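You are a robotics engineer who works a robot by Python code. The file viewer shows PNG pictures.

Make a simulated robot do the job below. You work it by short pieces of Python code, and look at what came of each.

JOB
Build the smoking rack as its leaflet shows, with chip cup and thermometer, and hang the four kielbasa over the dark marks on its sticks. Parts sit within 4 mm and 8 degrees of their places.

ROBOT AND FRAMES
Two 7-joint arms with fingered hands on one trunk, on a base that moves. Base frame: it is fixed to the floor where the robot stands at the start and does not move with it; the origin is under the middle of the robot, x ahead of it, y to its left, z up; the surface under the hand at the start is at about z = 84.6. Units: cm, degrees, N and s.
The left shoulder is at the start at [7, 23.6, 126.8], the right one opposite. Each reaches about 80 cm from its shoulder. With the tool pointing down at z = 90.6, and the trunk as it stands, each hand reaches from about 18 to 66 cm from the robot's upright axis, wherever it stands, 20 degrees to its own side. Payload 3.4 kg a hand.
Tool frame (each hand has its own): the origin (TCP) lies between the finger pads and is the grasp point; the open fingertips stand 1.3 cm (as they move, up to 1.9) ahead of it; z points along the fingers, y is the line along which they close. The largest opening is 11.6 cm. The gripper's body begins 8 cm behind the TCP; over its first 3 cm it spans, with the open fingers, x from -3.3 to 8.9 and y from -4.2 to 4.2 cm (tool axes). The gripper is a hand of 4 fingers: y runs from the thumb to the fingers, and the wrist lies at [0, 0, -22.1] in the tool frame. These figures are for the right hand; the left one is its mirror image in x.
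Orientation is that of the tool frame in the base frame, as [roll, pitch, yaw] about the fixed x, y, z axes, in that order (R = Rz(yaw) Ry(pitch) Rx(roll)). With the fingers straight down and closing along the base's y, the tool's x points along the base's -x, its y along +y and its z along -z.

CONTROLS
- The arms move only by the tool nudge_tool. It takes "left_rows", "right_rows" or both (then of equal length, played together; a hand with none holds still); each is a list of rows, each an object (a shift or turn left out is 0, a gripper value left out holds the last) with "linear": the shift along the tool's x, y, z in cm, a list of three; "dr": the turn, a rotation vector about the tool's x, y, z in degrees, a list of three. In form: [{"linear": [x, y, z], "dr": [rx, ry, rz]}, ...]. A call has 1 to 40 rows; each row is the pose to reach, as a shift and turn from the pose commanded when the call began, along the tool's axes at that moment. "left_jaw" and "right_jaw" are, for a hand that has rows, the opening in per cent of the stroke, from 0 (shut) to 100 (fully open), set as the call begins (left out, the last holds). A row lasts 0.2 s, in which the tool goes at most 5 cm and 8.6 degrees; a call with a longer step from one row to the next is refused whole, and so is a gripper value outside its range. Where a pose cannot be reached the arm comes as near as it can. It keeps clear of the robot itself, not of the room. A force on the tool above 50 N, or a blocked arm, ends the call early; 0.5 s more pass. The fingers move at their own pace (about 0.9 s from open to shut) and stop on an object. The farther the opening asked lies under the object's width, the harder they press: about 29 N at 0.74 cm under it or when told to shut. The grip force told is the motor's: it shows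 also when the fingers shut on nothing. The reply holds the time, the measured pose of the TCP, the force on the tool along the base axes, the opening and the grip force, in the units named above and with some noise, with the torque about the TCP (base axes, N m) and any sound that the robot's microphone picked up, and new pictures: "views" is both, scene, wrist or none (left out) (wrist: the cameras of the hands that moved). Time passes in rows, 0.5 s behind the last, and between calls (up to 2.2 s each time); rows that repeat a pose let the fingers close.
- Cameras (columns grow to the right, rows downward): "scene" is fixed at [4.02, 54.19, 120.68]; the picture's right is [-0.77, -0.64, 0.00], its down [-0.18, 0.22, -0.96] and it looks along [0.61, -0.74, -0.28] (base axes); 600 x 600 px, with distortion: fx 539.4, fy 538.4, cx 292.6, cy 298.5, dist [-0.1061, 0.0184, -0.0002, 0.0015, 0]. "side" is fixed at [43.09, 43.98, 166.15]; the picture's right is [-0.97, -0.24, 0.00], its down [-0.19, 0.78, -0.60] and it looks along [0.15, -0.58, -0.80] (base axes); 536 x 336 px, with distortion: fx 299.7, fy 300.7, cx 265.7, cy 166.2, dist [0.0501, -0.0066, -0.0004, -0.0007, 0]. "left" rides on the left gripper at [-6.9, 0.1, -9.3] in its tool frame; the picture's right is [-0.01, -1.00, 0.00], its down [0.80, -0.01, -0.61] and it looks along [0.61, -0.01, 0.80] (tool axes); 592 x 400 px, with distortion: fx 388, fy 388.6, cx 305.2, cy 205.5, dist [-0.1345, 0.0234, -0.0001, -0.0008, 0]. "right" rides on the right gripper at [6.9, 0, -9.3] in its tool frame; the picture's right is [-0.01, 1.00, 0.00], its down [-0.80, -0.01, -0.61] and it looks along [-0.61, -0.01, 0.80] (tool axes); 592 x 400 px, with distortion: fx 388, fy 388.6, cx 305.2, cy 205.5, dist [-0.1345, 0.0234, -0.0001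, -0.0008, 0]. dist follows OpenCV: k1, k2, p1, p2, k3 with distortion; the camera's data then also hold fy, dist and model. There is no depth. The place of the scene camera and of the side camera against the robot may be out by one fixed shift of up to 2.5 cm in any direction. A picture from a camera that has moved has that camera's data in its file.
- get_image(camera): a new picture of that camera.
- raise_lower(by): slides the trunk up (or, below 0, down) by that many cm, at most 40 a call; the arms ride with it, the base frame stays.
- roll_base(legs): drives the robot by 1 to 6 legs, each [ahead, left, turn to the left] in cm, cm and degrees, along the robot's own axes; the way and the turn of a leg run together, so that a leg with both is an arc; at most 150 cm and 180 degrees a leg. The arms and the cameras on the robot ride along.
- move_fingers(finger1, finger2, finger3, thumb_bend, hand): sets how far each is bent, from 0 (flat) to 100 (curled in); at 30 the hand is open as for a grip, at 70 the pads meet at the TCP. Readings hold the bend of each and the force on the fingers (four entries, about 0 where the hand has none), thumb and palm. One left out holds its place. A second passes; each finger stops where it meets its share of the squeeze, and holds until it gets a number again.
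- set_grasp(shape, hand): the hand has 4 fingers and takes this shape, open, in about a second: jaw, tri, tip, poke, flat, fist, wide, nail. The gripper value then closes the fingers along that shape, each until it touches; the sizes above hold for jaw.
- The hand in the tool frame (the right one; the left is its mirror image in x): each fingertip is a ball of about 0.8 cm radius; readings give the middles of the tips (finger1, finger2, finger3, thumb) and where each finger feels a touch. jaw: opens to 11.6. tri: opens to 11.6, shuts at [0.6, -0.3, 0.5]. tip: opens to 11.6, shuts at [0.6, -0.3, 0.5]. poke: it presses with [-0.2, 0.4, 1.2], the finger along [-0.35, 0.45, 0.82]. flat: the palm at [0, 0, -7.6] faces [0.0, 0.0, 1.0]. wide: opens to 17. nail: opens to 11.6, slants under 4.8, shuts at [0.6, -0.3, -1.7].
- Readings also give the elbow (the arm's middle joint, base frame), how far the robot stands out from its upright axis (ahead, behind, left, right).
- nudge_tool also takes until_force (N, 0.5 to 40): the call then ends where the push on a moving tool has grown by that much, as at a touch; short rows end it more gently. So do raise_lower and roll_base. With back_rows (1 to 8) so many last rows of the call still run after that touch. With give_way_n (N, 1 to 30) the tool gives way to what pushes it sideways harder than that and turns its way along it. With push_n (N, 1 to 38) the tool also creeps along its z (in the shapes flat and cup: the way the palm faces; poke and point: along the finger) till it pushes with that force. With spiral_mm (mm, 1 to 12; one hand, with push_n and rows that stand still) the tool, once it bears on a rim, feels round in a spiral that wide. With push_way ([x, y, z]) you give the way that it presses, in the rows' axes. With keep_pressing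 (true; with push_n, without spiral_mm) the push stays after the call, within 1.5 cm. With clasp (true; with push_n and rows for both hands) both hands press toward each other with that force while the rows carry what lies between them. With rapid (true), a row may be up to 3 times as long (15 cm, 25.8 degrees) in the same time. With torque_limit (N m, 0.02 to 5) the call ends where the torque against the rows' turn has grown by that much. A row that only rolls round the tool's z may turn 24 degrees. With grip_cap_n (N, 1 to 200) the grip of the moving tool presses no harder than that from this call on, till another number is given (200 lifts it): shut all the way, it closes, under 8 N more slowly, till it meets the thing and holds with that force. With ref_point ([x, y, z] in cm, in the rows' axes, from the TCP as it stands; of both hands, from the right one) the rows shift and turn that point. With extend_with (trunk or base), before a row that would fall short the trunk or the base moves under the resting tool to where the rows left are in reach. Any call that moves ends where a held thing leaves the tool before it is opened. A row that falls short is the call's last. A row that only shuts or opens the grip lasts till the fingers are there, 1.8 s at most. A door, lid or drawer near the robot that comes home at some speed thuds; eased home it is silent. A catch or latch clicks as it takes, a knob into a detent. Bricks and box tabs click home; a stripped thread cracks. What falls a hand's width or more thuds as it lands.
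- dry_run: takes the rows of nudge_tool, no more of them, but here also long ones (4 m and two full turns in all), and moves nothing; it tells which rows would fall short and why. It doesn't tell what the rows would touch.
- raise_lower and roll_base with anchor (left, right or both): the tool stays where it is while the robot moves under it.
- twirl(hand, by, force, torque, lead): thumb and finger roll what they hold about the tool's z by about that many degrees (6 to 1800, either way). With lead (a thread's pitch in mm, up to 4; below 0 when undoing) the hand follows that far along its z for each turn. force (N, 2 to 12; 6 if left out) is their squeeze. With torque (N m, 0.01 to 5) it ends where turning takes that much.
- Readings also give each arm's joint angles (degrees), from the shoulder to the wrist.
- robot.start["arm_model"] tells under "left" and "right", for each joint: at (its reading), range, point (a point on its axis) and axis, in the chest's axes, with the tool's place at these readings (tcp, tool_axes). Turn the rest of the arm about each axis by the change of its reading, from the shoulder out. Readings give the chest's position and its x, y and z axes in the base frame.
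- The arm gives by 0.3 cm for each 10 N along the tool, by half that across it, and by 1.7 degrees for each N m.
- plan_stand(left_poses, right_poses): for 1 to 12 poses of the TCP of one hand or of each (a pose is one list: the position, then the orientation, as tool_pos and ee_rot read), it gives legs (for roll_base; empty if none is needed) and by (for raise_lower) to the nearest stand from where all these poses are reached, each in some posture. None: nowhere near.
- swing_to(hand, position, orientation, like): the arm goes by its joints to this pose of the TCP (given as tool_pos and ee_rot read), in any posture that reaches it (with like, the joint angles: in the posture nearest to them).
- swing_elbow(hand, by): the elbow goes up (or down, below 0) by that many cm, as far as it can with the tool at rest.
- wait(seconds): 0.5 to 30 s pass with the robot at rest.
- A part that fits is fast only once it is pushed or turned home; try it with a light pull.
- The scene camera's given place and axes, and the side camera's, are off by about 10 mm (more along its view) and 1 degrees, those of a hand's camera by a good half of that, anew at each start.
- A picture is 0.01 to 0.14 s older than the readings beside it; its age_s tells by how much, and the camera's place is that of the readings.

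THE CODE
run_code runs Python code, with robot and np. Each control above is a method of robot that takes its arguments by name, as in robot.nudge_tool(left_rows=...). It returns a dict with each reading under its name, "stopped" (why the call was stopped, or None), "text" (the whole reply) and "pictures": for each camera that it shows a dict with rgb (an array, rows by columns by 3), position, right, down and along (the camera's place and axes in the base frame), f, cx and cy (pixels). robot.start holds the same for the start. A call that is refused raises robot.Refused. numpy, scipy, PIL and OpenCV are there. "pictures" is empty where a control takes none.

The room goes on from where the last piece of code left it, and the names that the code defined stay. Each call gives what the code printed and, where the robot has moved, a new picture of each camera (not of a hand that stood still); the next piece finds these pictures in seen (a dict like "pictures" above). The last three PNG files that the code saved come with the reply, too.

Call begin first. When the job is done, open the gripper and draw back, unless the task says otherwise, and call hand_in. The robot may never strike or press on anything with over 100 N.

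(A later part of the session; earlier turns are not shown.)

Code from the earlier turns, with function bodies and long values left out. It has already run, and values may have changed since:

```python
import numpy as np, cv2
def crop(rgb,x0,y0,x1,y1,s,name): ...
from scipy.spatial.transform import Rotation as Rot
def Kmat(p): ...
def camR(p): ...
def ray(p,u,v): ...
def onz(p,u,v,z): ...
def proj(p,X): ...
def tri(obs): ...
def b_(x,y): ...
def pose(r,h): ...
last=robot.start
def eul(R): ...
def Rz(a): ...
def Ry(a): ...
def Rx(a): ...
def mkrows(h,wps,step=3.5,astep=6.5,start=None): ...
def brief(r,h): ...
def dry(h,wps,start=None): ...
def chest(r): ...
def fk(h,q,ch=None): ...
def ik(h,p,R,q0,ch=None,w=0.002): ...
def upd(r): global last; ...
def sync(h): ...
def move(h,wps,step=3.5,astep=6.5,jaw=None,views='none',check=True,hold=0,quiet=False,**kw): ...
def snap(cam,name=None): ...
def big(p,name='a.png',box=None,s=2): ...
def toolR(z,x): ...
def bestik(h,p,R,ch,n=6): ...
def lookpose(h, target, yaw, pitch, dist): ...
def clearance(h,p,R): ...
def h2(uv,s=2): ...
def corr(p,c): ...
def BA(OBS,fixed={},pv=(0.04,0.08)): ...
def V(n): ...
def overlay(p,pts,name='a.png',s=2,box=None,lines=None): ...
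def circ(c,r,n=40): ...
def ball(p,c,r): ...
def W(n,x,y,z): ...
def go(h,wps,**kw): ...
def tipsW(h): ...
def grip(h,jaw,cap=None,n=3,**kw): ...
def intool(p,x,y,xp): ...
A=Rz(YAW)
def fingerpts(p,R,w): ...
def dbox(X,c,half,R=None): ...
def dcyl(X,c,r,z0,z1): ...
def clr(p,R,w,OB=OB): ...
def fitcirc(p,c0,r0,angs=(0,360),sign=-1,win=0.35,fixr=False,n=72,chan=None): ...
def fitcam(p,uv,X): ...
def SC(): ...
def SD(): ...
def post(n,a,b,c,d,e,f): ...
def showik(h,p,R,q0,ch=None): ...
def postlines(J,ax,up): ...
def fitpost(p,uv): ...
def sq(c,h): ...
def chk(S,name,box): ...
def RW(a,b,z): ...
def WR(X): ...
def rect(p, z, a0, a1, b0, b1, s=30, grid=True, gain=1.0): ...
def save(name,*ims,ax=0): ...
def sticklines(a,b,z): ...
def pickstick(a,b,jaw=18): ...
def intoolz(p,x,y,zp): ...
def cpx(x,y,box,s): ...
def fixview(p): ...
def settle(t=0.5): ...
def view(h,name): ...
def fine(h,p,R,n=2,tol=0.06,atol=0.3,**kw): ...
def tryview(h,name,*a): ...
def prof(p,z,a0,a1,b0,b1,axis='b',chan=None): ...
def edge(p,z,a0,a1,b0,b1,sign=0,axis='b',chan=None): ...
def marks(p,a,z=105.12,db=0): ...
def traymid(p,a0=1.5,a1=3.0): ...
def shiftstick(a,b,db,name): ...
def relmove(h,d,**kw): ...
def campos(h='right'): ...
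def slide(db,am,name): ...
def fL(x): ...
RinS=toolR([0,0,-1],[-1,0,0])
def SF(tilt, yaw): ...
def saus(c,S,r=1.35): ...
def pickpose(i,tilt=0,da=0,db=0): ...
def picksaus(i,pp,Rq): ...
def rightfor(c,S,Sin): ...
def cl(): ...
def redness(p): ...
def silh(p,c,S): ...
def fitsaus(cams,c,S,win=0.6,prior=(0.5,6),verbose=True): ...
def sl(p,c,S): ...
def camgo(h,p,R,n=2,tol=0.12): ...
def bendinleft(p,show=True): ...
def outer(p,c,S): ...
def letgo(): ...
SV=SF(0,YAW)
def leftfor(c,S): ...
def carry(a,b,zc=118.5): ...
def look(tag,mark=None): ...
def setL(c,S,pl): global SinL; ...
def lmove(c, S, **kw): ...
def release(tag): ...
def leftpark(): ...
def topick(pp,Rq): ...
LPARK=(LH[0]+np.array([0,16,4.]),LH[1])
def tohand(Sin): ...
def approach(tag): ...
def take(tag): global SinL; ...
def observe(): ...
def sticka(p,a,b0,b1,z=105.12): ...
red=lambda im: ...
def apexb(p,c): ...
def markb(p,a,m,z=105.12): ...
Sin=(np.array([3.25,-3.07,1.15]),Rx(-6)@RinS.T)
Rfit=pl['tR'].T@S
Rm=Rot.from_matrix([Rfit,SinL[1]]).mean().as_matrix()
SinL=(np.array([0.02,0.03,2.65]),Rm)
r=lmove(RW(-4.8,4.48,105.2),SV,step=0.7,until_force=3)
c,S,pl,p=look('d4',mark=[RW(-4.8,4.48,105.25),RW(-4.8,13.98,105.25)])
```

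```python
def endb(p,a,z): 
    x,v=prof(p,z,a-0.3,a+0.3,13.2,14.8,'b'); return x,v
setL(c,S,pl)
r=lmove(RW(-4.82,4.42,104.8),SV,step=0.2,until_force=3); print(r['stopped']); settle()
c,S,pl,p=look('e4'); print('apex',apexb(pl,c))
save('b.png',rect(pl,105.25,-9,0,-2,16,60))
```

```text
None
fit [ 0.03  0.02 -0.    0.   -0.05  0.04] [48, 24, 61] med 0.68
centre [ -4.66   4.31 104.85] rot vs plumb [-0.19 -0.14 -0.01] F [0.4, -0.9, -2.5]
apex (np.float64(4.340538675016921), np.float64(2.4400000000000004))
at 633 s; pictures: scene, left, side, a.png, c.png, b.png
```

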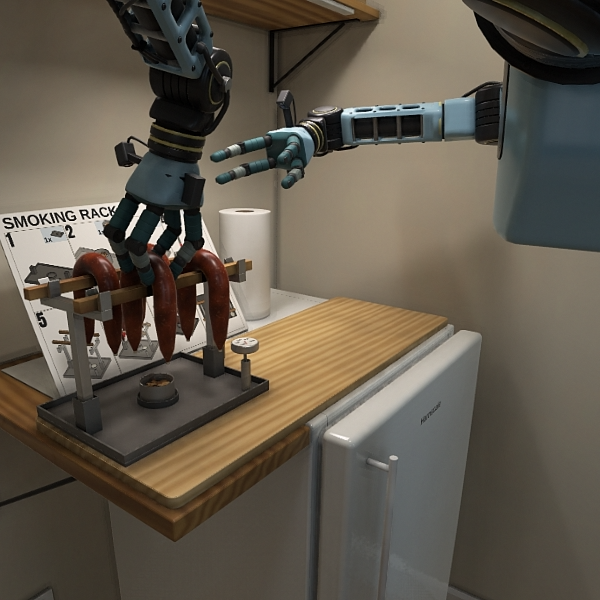

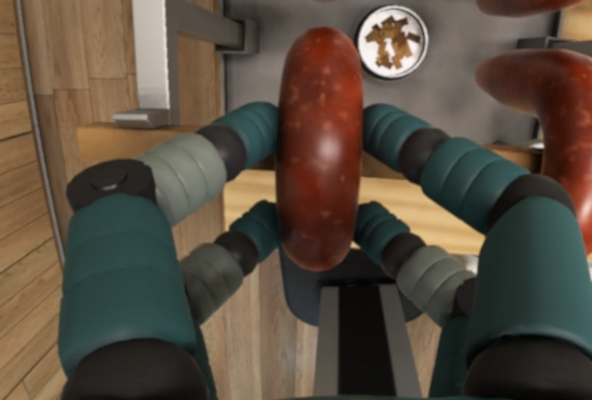

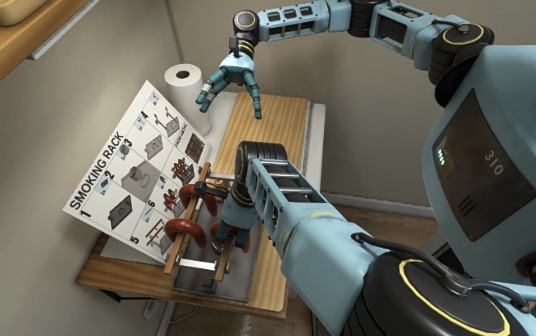

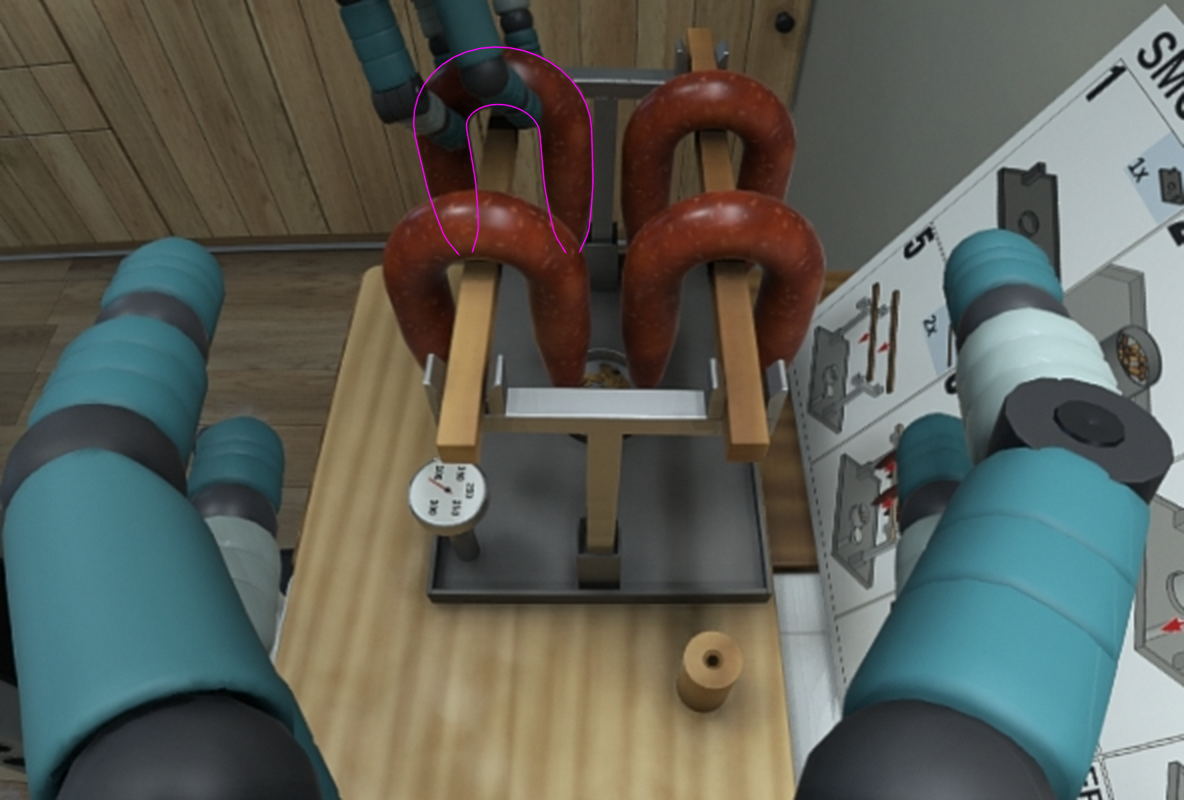

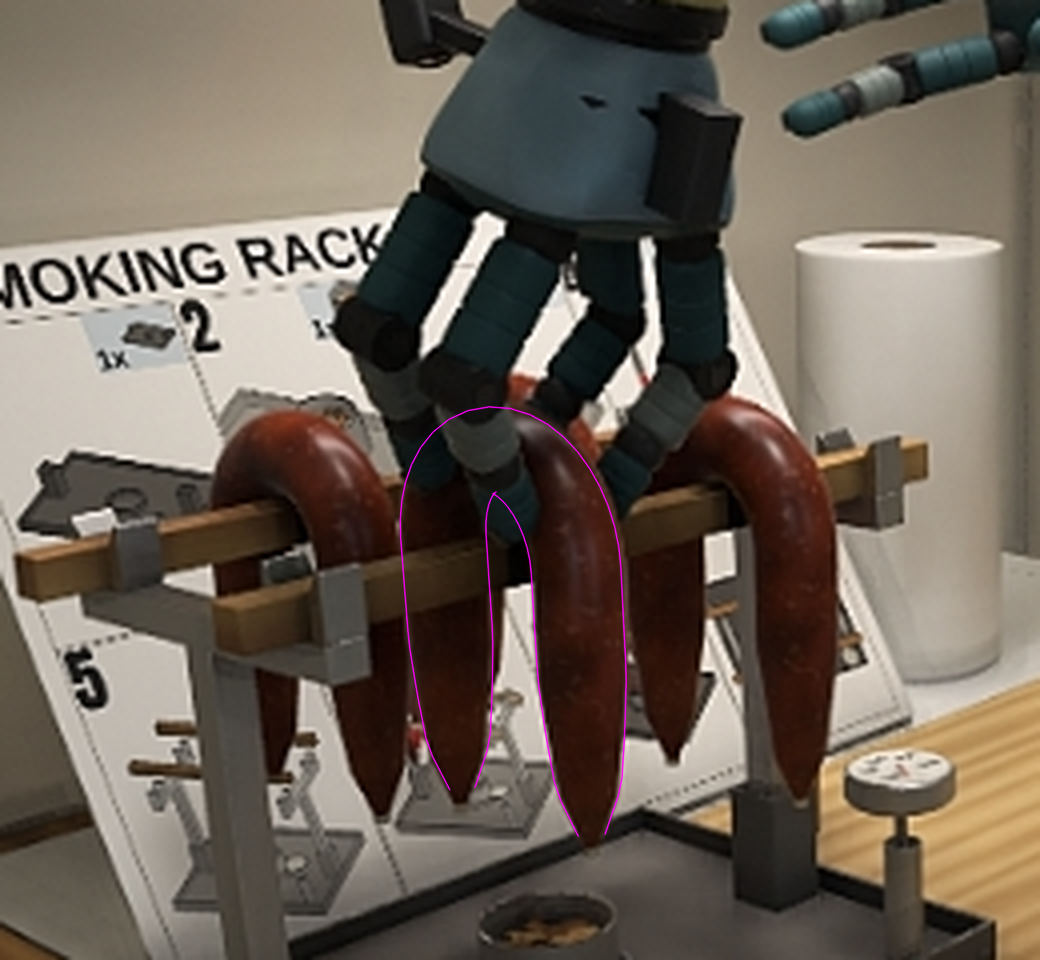

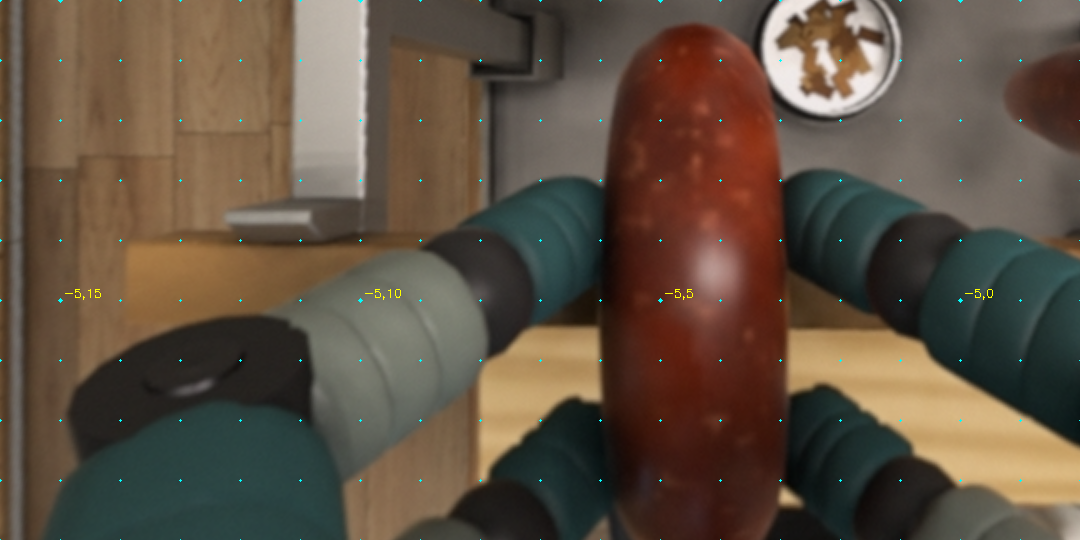

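```python
d=A@np.array([-0.15,0.07,0]); r=relmove('left',[d[0],d[1],-1.9],step=0.12,until_force=2.5); print(r['stopped']); settle(); 
c,S,pl,p=look('f4'); print('apex',apexb(pl,c), last['left_finger forces'], sticka(p,-4.9,-11,-8,105.2))
save('b.png',rect(pl,105.2,-9,0,-2,16,60))
```

```text
stopped in row 11 (left hand): the force on the tool changed by as much as was asked; the commanded pose now lies on the row's line, as far along as the tool got
fit [-0.04  0.04 -0.03  0.39 -0.87  0.24] [39, 24, 60] med 0.63
centre [ -4.77   4.26 103.81] rot vs plumb [ 0.15 -0.92  0.29] F [-0.7, -0.1, -0.6]
apex (np.float64(4.267979693321414), np.float64(2.4399999999999995)) [10.2, 7.7, 8.5, 0.0, 9.1, 0.0] (np.float64(-4.11), np.float64(-5.470000000000001))
at 637 s; pictures: scene, left, side, a.png, c.png, b.png
```

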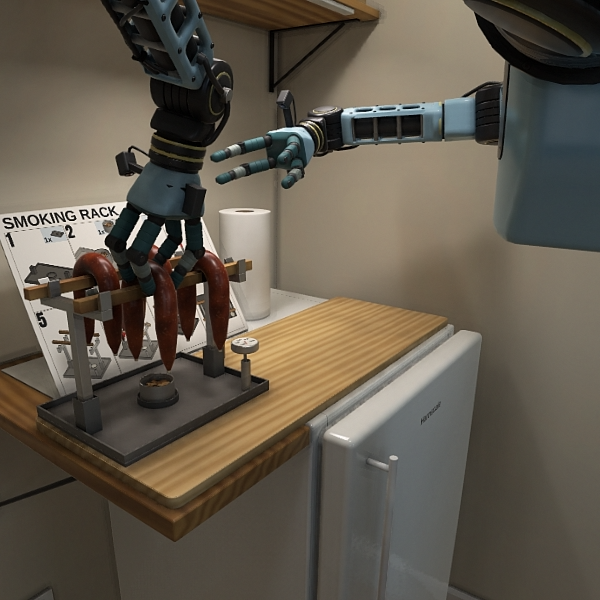

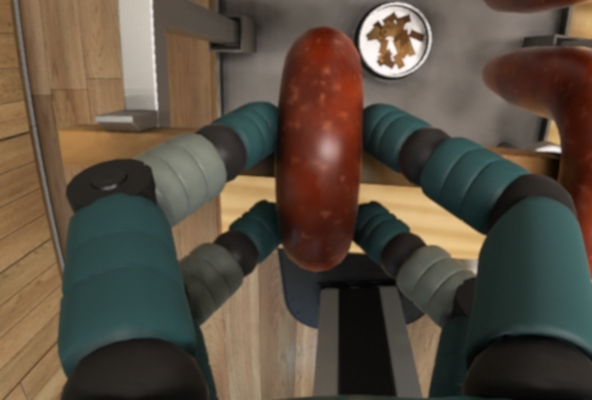

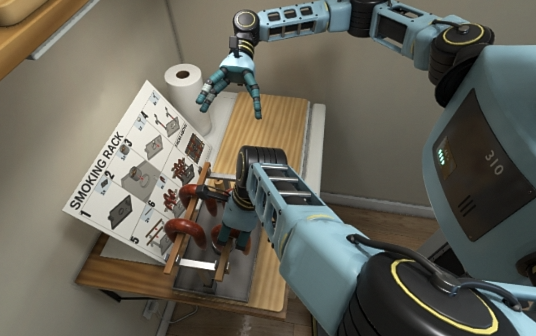

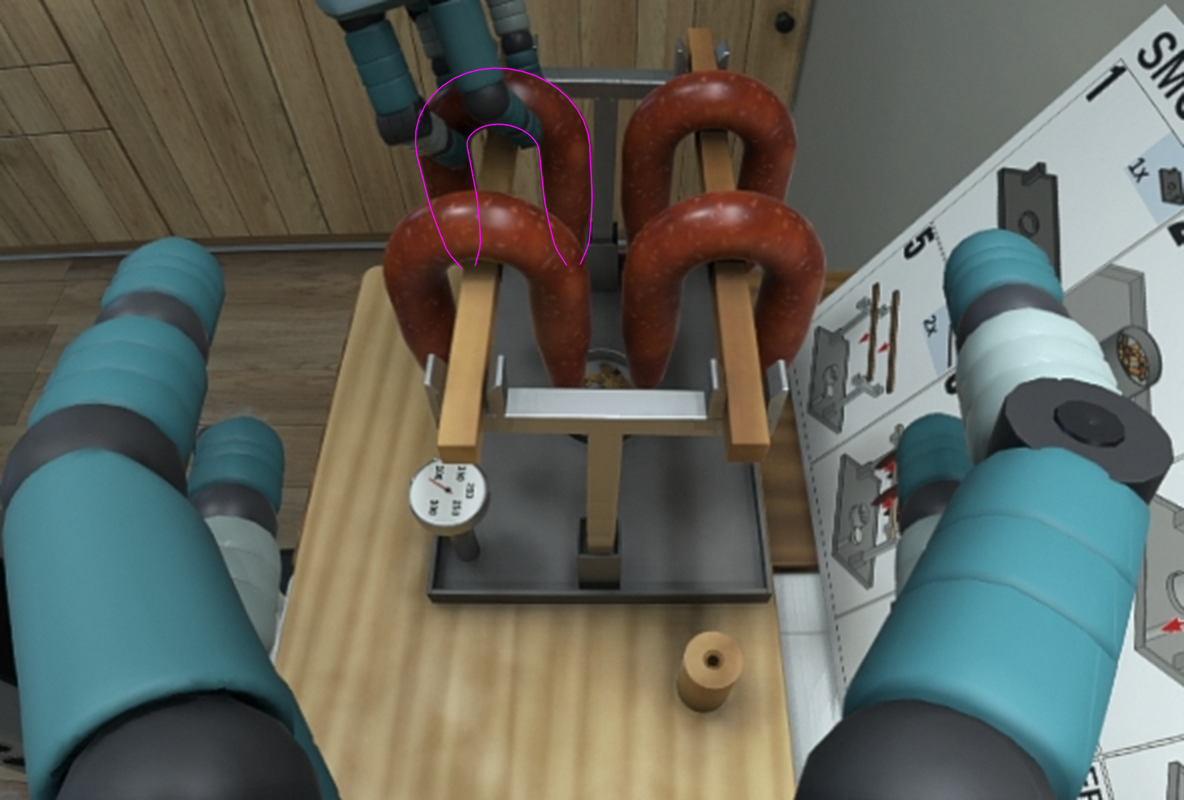

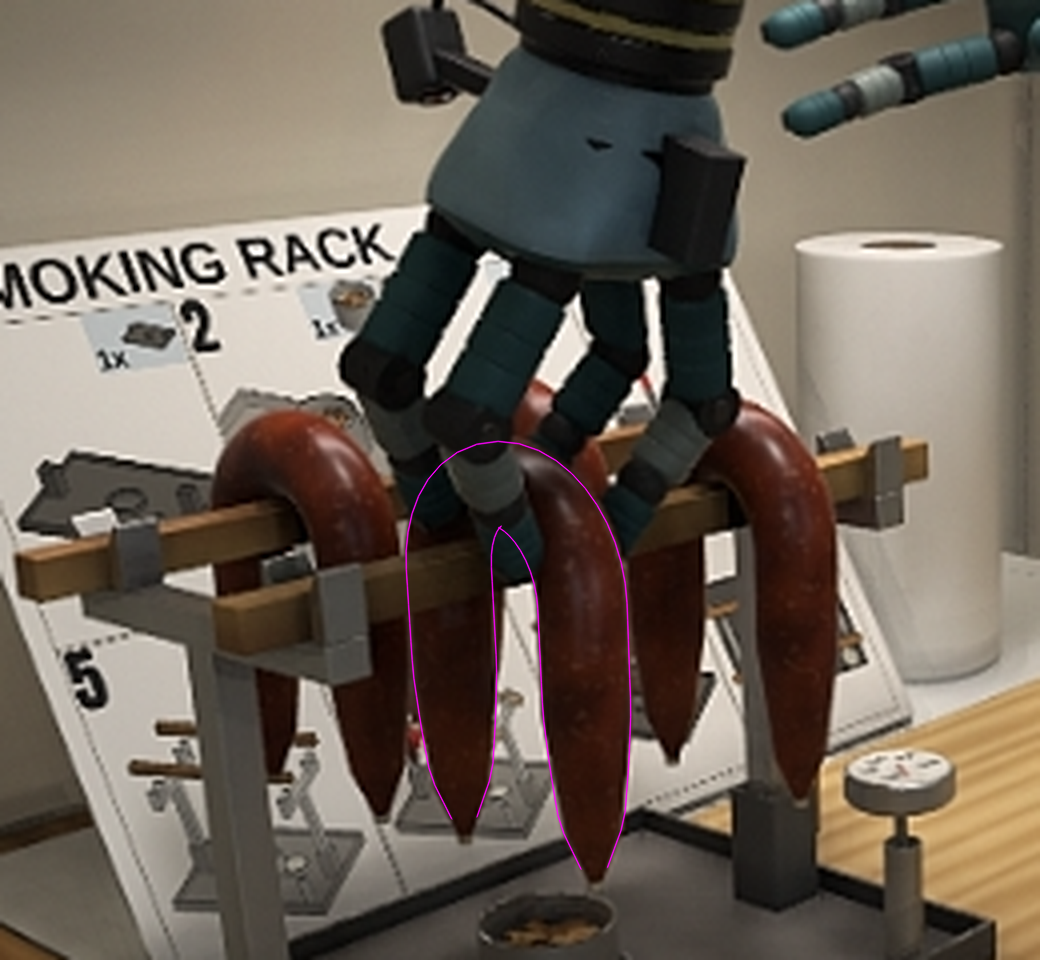

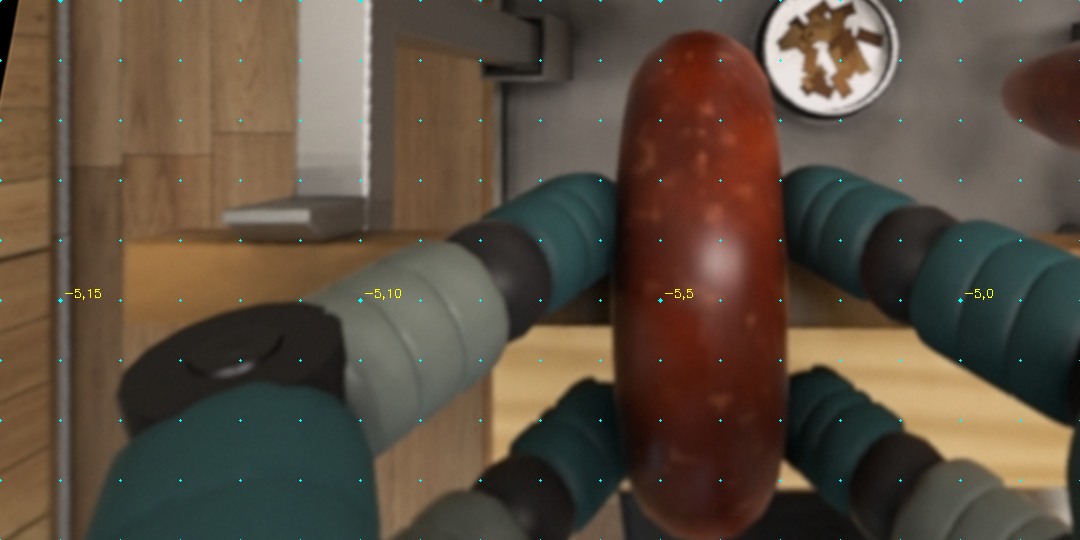

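```python
d=A@np.array([-0.05,0.19,0]); relmove('left',[0,0,0.4],step=0.2); relmove('left',[d[0],d[1],0],step=0.1); settle()
view('left','tmp'); pl=V('tmp'); print('apex',apexb(pl,c+[0,0,0.4]))
r=relmove('left',[0,0,-1.2],step=0.1,until_force=2.5); print(r['stopped']); settle(); 
c,S,pl,p=look('f4'); print('apex',apexb(pl,c), last['left_finger forces'], sticka(p,-4.9,-11,-8,105.2))
save('b.png',rect(pl,105.2,-9,0,-2,16,60))
```

```text
apex (np.float64(4.5379796933214145), np.float64(2.38))
stopped in row 8 (left hand): the force on the tool changed by as much as was asked; the commanded pose now lies on the row's line, as far along as the tool got
fit [-0.01  0.08 -0.04  0.91  0.73  0.04] [42, 24, 59] med 0.64
centre [ -4.88   4.49 103.77] rot vs plumb [0.78 0.68 0.16] F [-0.7, 0.7, 0.1]
apex (np.float64(4.467637047446162), np.float64(2.46)) [8.9, 8.3, 8.8, 0.1, 8.6, 0.0] (np.float64(-4.23), np.float64(-5.61))
at 645 s; pictures: scene, side, a.png, c.png, b.png
```

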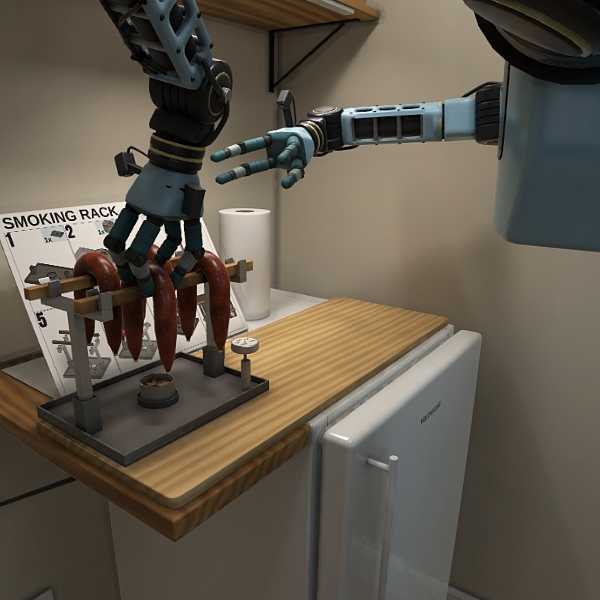

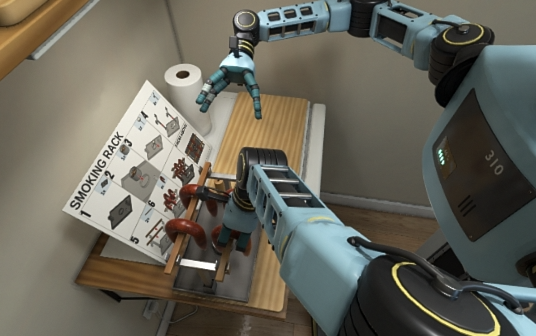

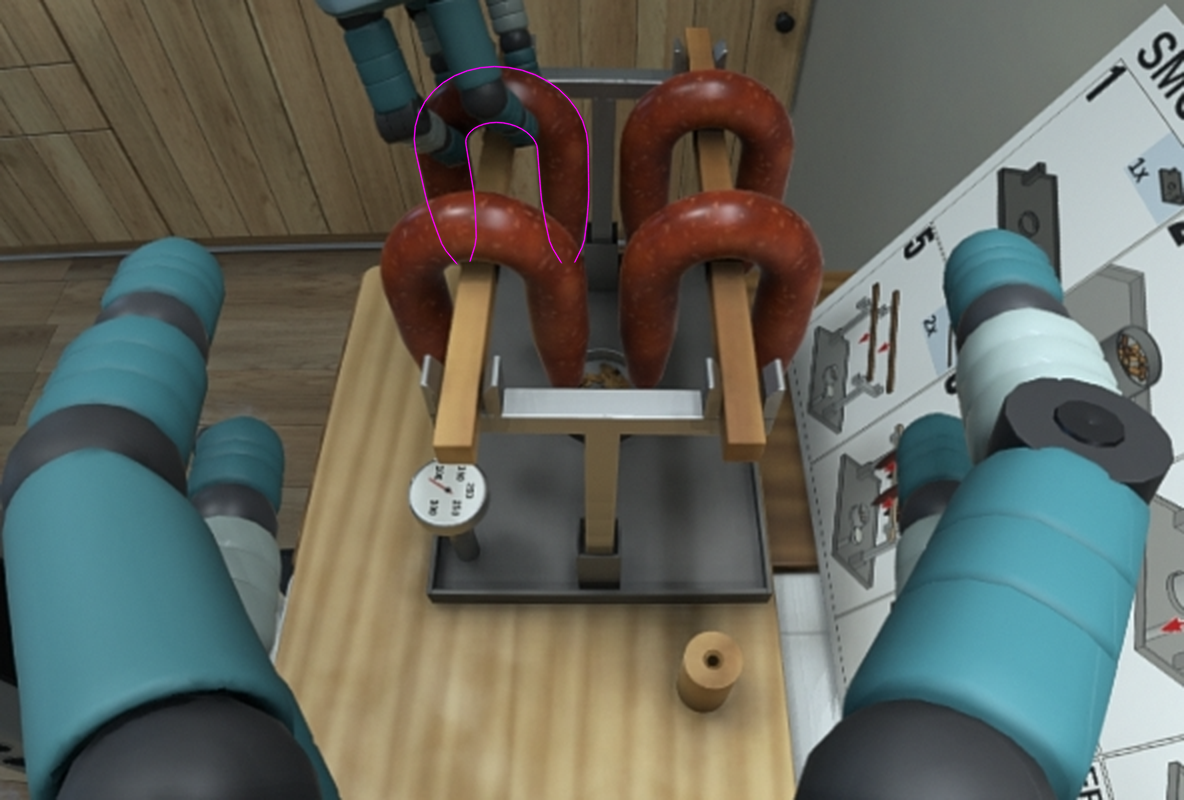

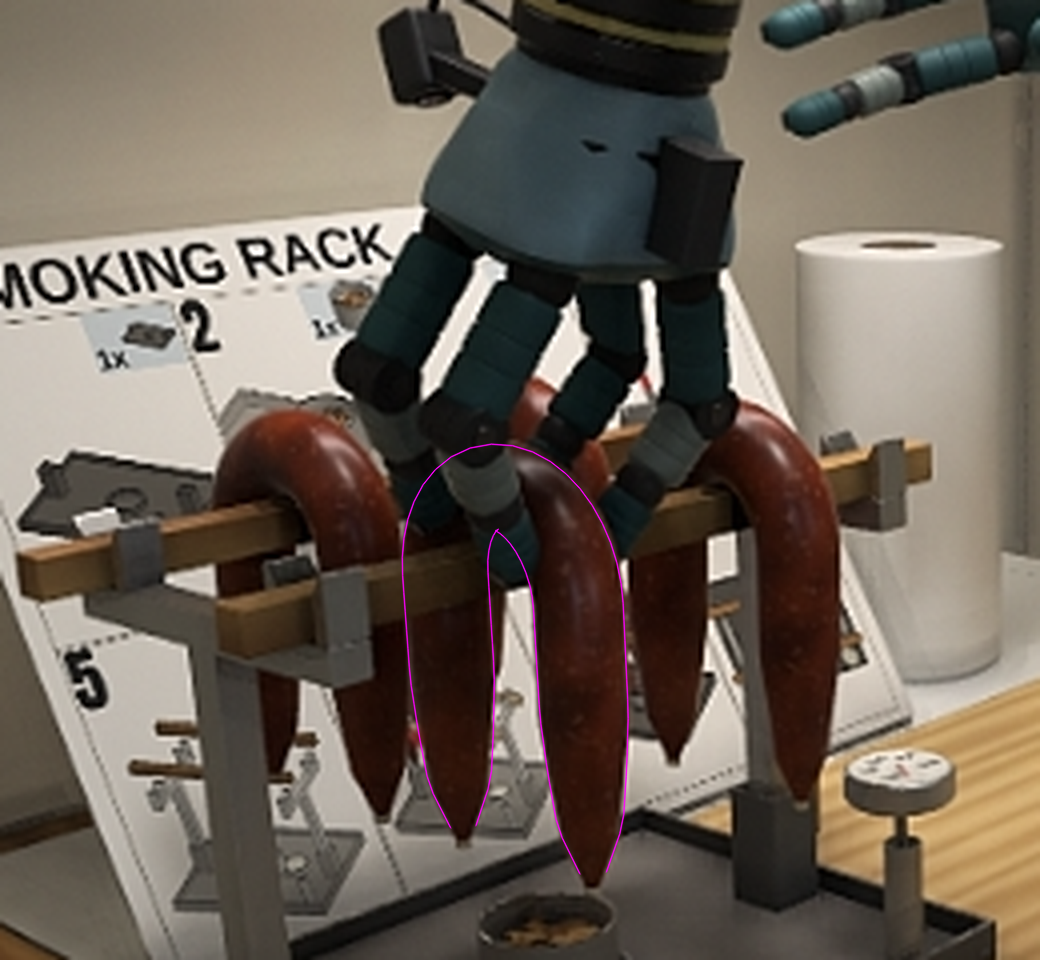

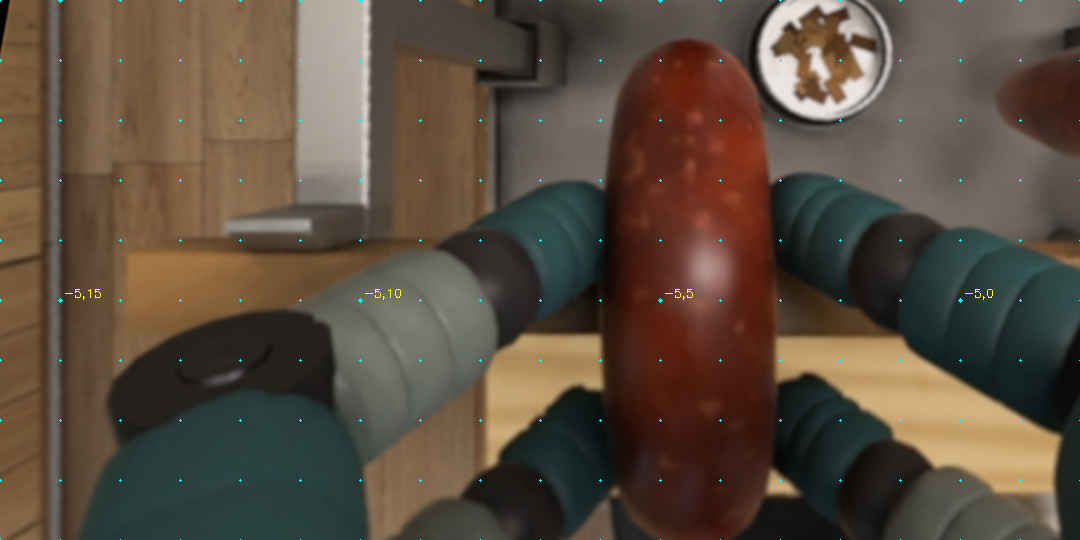

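```python
release('g4')
c,S=fitsaus([(V('g4'),0.07),(V('g4l'),0.1),(SC(),0.15)],RW(-5.1,4.5,103.55),SV)
print(WR(c),np.degrees(Rot.from_matrix(A.T@S@SV.T@A).as_rotvec()))
pl=V('g4l'); p=V('g4'); print('apex',apexb(pl,c),sticka(p,-5.1,-11,-8),sticka(p,5.2,-11,-8))
save('a.png',rect(pl,105.12,-12,4,-8,16,42)); overlay(p,[],'b.png',lines=sl(p,c,S))
```

```text
left pos [57.0, 19.91, 106.38] rot [175.1, 15.9, -175.5] F [-0.3, 0.1, -0.2] M [-0.01, -0.03, -0.01] w 2.93 g 0.1 | q [115.7, 11.1, -124.6, 96.0, -83.6, 59.4, -16.7] elb [34.37, 39.36, 141.25] | stop: None
   fingers [0.4, 0.2, 0.1, 0.0, 0.2, 0.0] tips [[-1.91, 2.03, 0.39], [1.91, 1.9, 0.4], [1.85, -1.98, 0.36], [-1.76, -2.0, 0.33]]
left pos [57.01, 19.91, 106.38] rot [175.1, 15.9, -175.5] F [-0.3, -0.5, 0.5] M [0.01, 0.01, 0.0] w 4.38 g 0.0 | q [115.7, 11.1, -124.6, 96.0, -83.6, 59.4, -16.7] elb [34.37, 39.36, 141.25] | stop: None
   fingers [0.1, 0.1, 0.0, 0.0, 0.0, 0.1] tips [[-1.88, 2.94, 0.5], [1.94, 3.0, 0.5], [1.92, -3.07, 0.37], [-1.88, -3.02, 0.48]]
left pos [55.89, 19.91, 112.57] rot [175.1, 15.8, -175.6] F [0.5, -0.4, 0.0] M [0.02, 0.01, -0.02] w 11.6 g 0.1 | q [121.9, 14.7, -119.6, 99.1, -78.4, 65.8, -19.3] elb [32.61, 40.85, 143.98] | stop: None
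   fingers [0.0, 0.0, 0.0, 0.1, 0.0, 0.0] tips [[-1.92, 6.58, 0.48], [1.91, 6.55, 0.54], [1.96, -6.55, 0.44], [-1.91, -6.7, 0.57]]
fit [-0.11 -0.06  0.08  0.4   0.63  0.38] [68, 24, 71] med 0.42
[ -5.21   4.45 103.63] [0.44 0.6  0.38]
apex (np.float64(4.4355264921147715), np.float64(2.6)) (np.float64(-4.63), np.float64(-5.99)) (np.float64(5.77), np.float64(4.41))
at 657 s; pictures: scene, left, side, a.png, b.png
```

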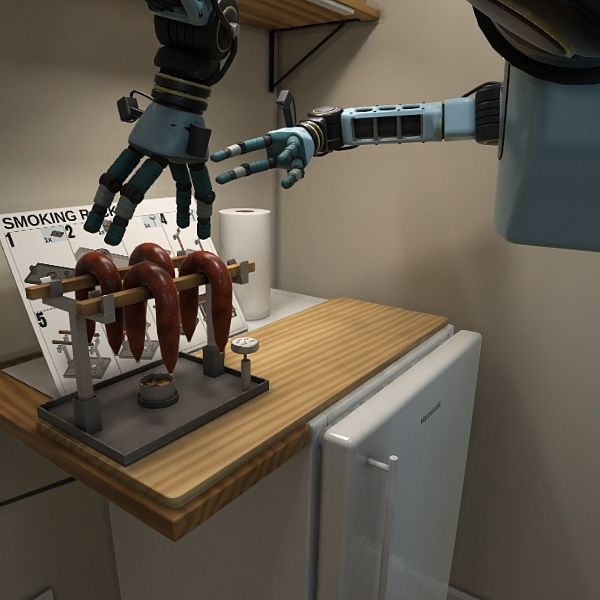

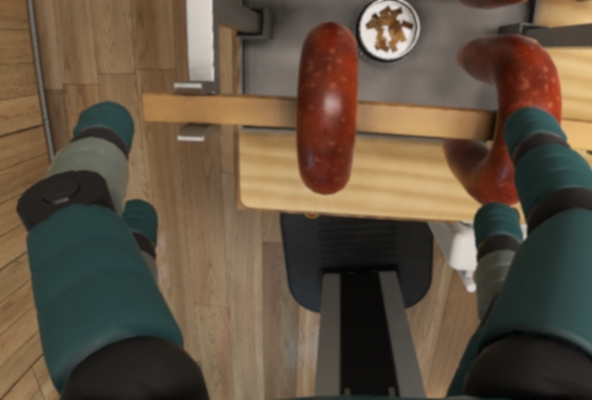

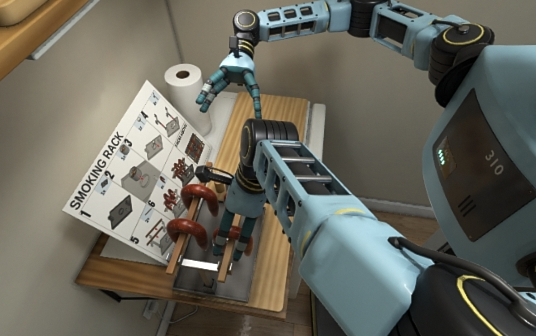

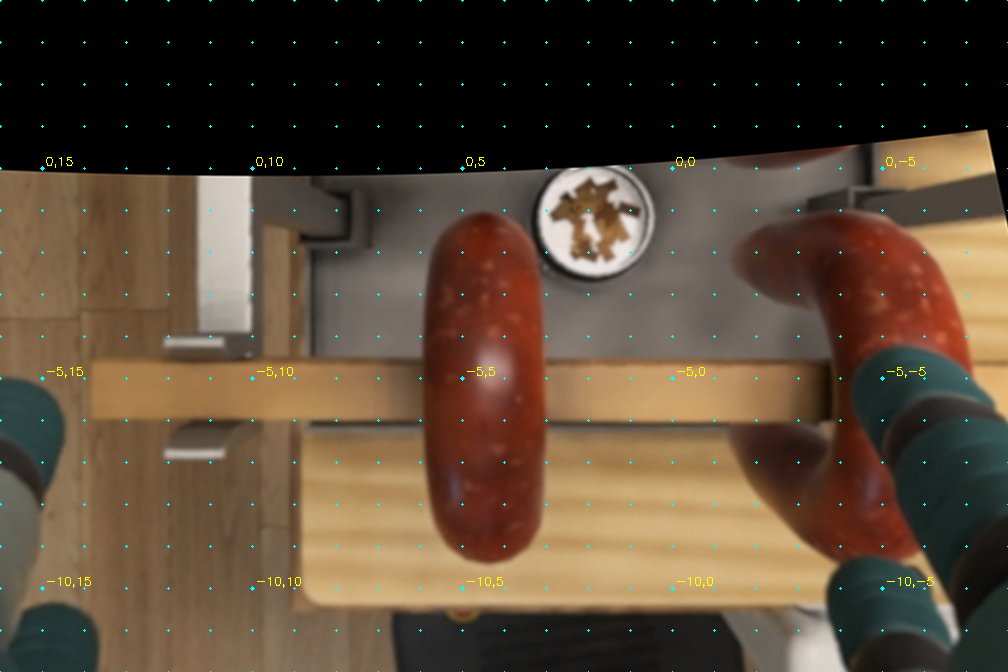

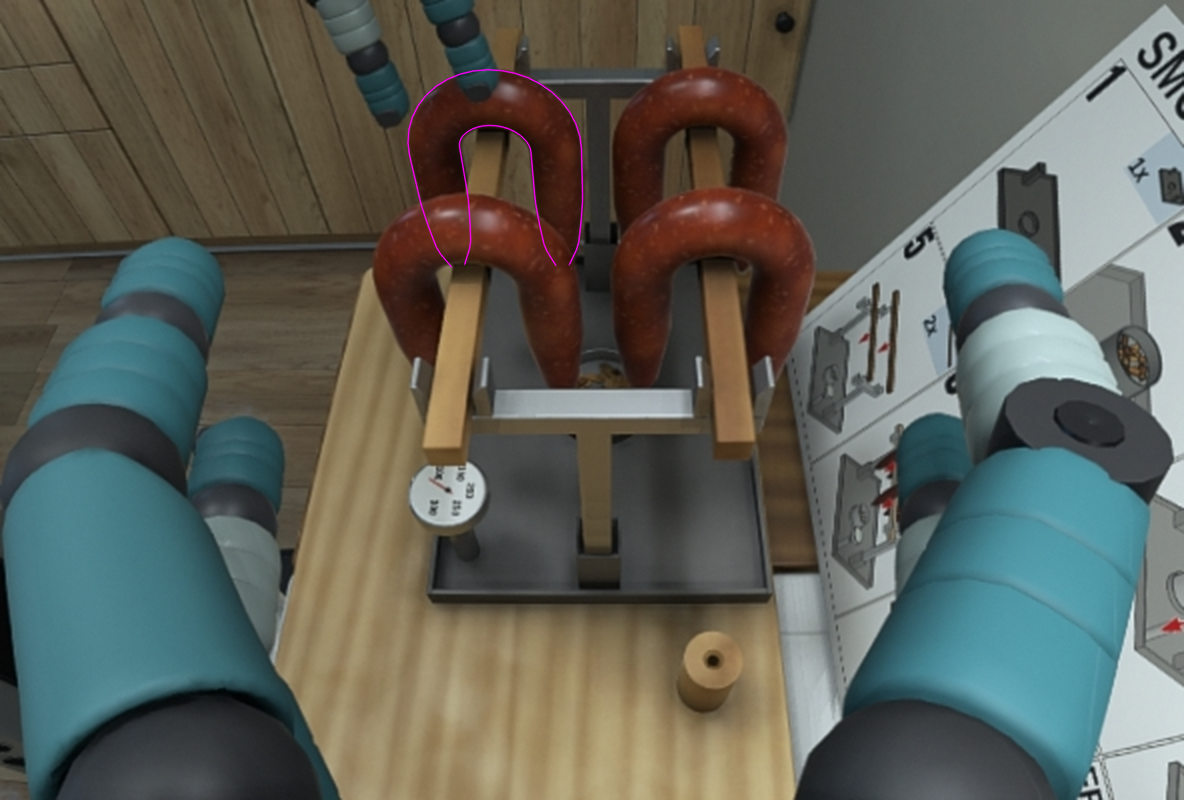

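```python
p0,R0_=pose(last,'left')
go('left',[(p0+[0,0,6],R0_),leftfor(RW(-1.5,0,120),SV)],quiet=True); settle(2.0)
view('left','fin1'); pl=V('fin1'); print(WR(pl['position']))
save('a.png',rect(pl,105.12,-12,12,-17,17,34)); save('b.png',rect(pl,87.96,-12,12,-17,17,34))
view('right','fin1r')
```

```text
[  1.73  -0.58 134.19]
at 661 s; pictures: scene, left, side, a.png, b.png
```

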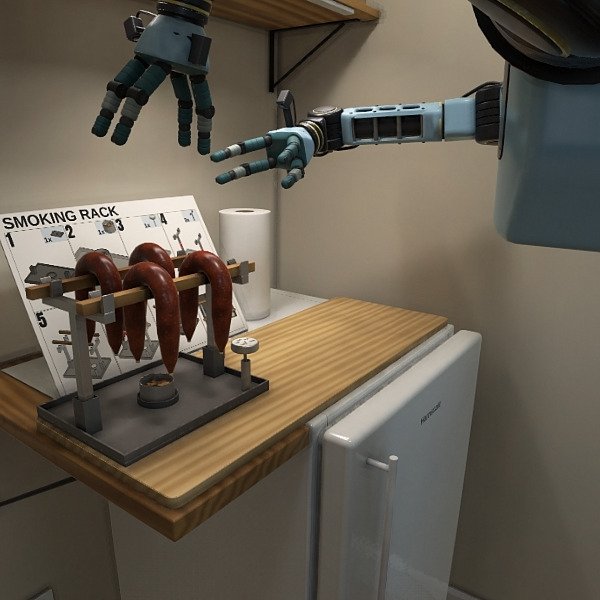

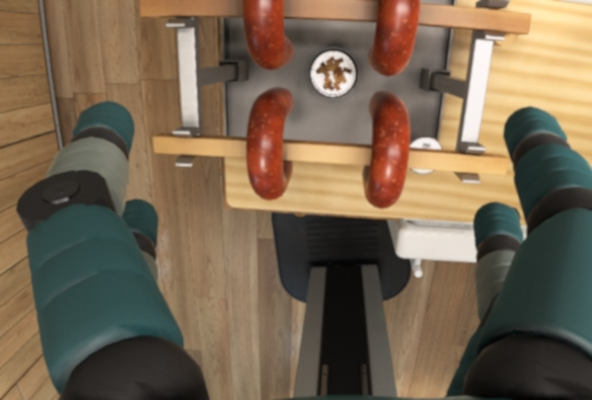

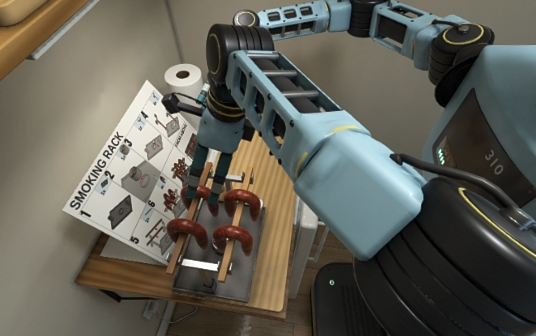

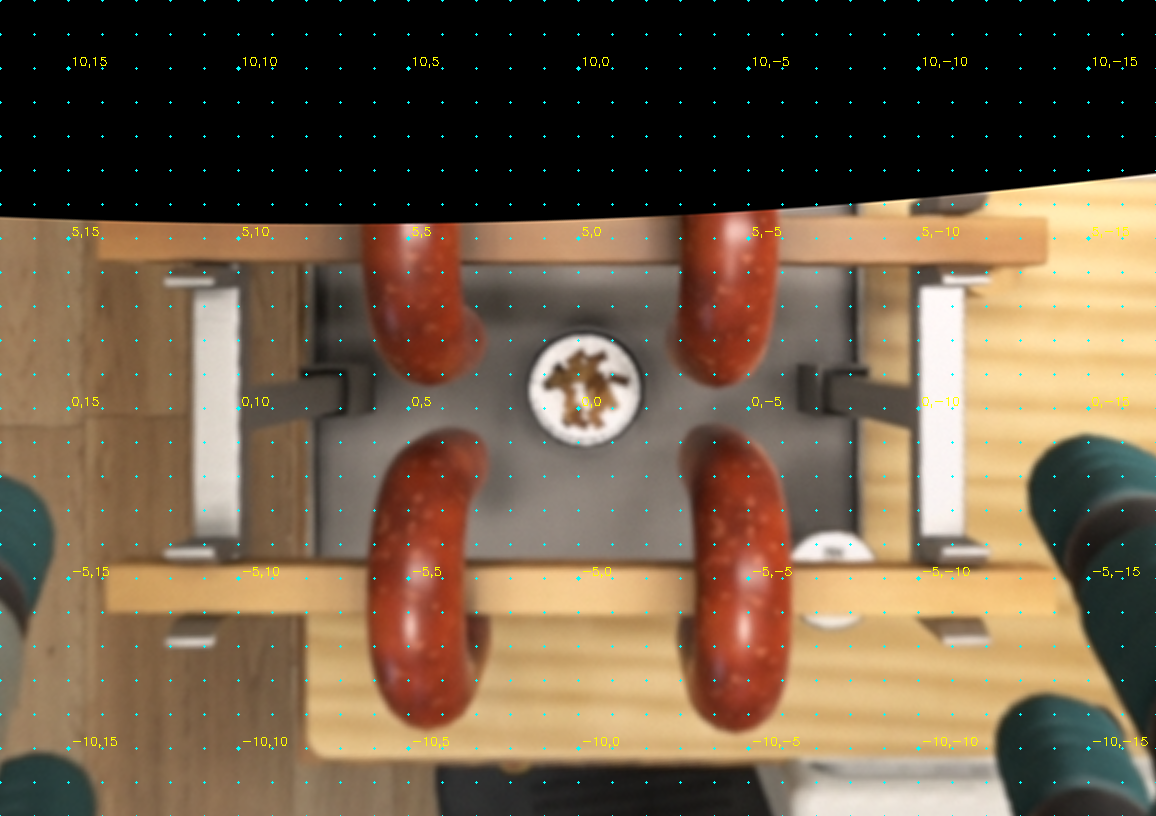

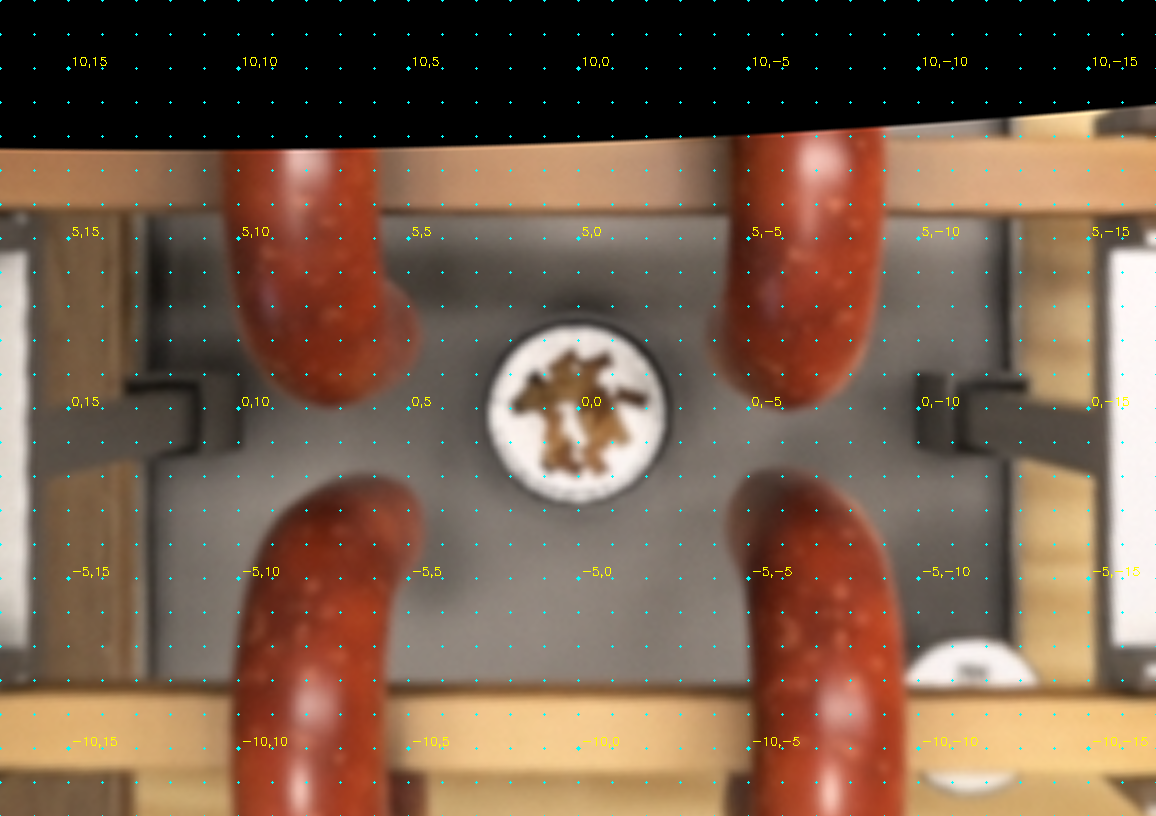

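```python
p0,R0_=pose(last,'left')
R1=A@Ry(-14)@A.T@R0_
go('left',(p0+A@np.array([3.0,0,0]),R1),quiet=True); settle(1.0)
view('left','fin2'); pl=V('fin2'); print(WR(pl['position']))
for nm,a in(('far',5.1),('near',-5.28)):
    L=edge(pl,105.12,a-.3,a+.3,13.3,14.6,0,'b',lambda im:im[...,0]); R_=edge(pl,105.12,a-.3,a+.3,-14.6,-13.3,0,'b',lambda im:im[...,2])
    m=(L+R_)/2
    aps=[apexb(pl,RW(a,b,103.6))[0] for b in(4.5,-4.5)]
    print(nm,'ends',round(L,2),round(R_,2),'mid',round(m,2),'sausages',np.round(aps,2),'off mark',np.round([aps[0]-m-4.5,aps[1]-m+4.5],2),'stick a',[round(sum(sticka(pl,a,b0,b1))/2,2) for b0,b1 in((-1.5,1.5),)])
print('tray',traymid(pl))
save('a.png',rect(pl,105.12,-12,12,-17,17,34))
for a,b in((5.1,4.6),(5.1,-4.4),(-5.25,4.45),(-5.25,-4.55)):
    c,S=fitsaus([(V('fin1r'),0.07),(pl,0.07),(V('fin1'),0.07),(SC(),0.2)],RW(a,b,103.6),SV)
    print(WR(c),np.degrees(Rot.from_matrix(A.T@S@SV.T@A).as_rotvec()))
```

```text
[  1.73  -0.56 134.7 ]
far ends 14.01 -13.53 mid 0.24 sausages [ 4.54 -4.32] off mark [-0.2  -0.06] stick a [np.float64(4.94)]
near ends 13.39 -14.39 mid -0.5 sausages [ 4.41 -4.69] off mark [0.41 0.31] stick a [np.float64(-5.43)]
tray (np.float64(12.569999999999999), np.float64(-12.809999999999999), np.float64(-0.1200000000000001))
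fit [ 0.07 -0.04  0.    0.58 -1.83 -1.12] [69, 28, 15, 48] med 0.42
[  5.17   4.56 103.6 ] [ 0.44 -1.87 -1.12]
fit [-0.02  0.07 -0.   -0.29 -1.73 -0.17] [68, 28, 16, 25] med 0.38
[  5.09  -4.33 103.6 ] [-0.41 -1.71 -0.17]
fit [ 0.05 -0.    0.02  0.15  0.76 -0.23] [73, 26, 26, 74] med 0.4
[ -5.2    4.45 103.62] [ 0.2   0.74 -0.23]
fit [ 0.01 -0.12  0.02  0.09 -2.36 -0.2 ] [61, 26, 26, 83] med 0.35
[ -5.25  -4.67 103.62] [-0.09 -2.36 -0.2 ]
at 664 s; pictures: scene, left, side, a.png
```

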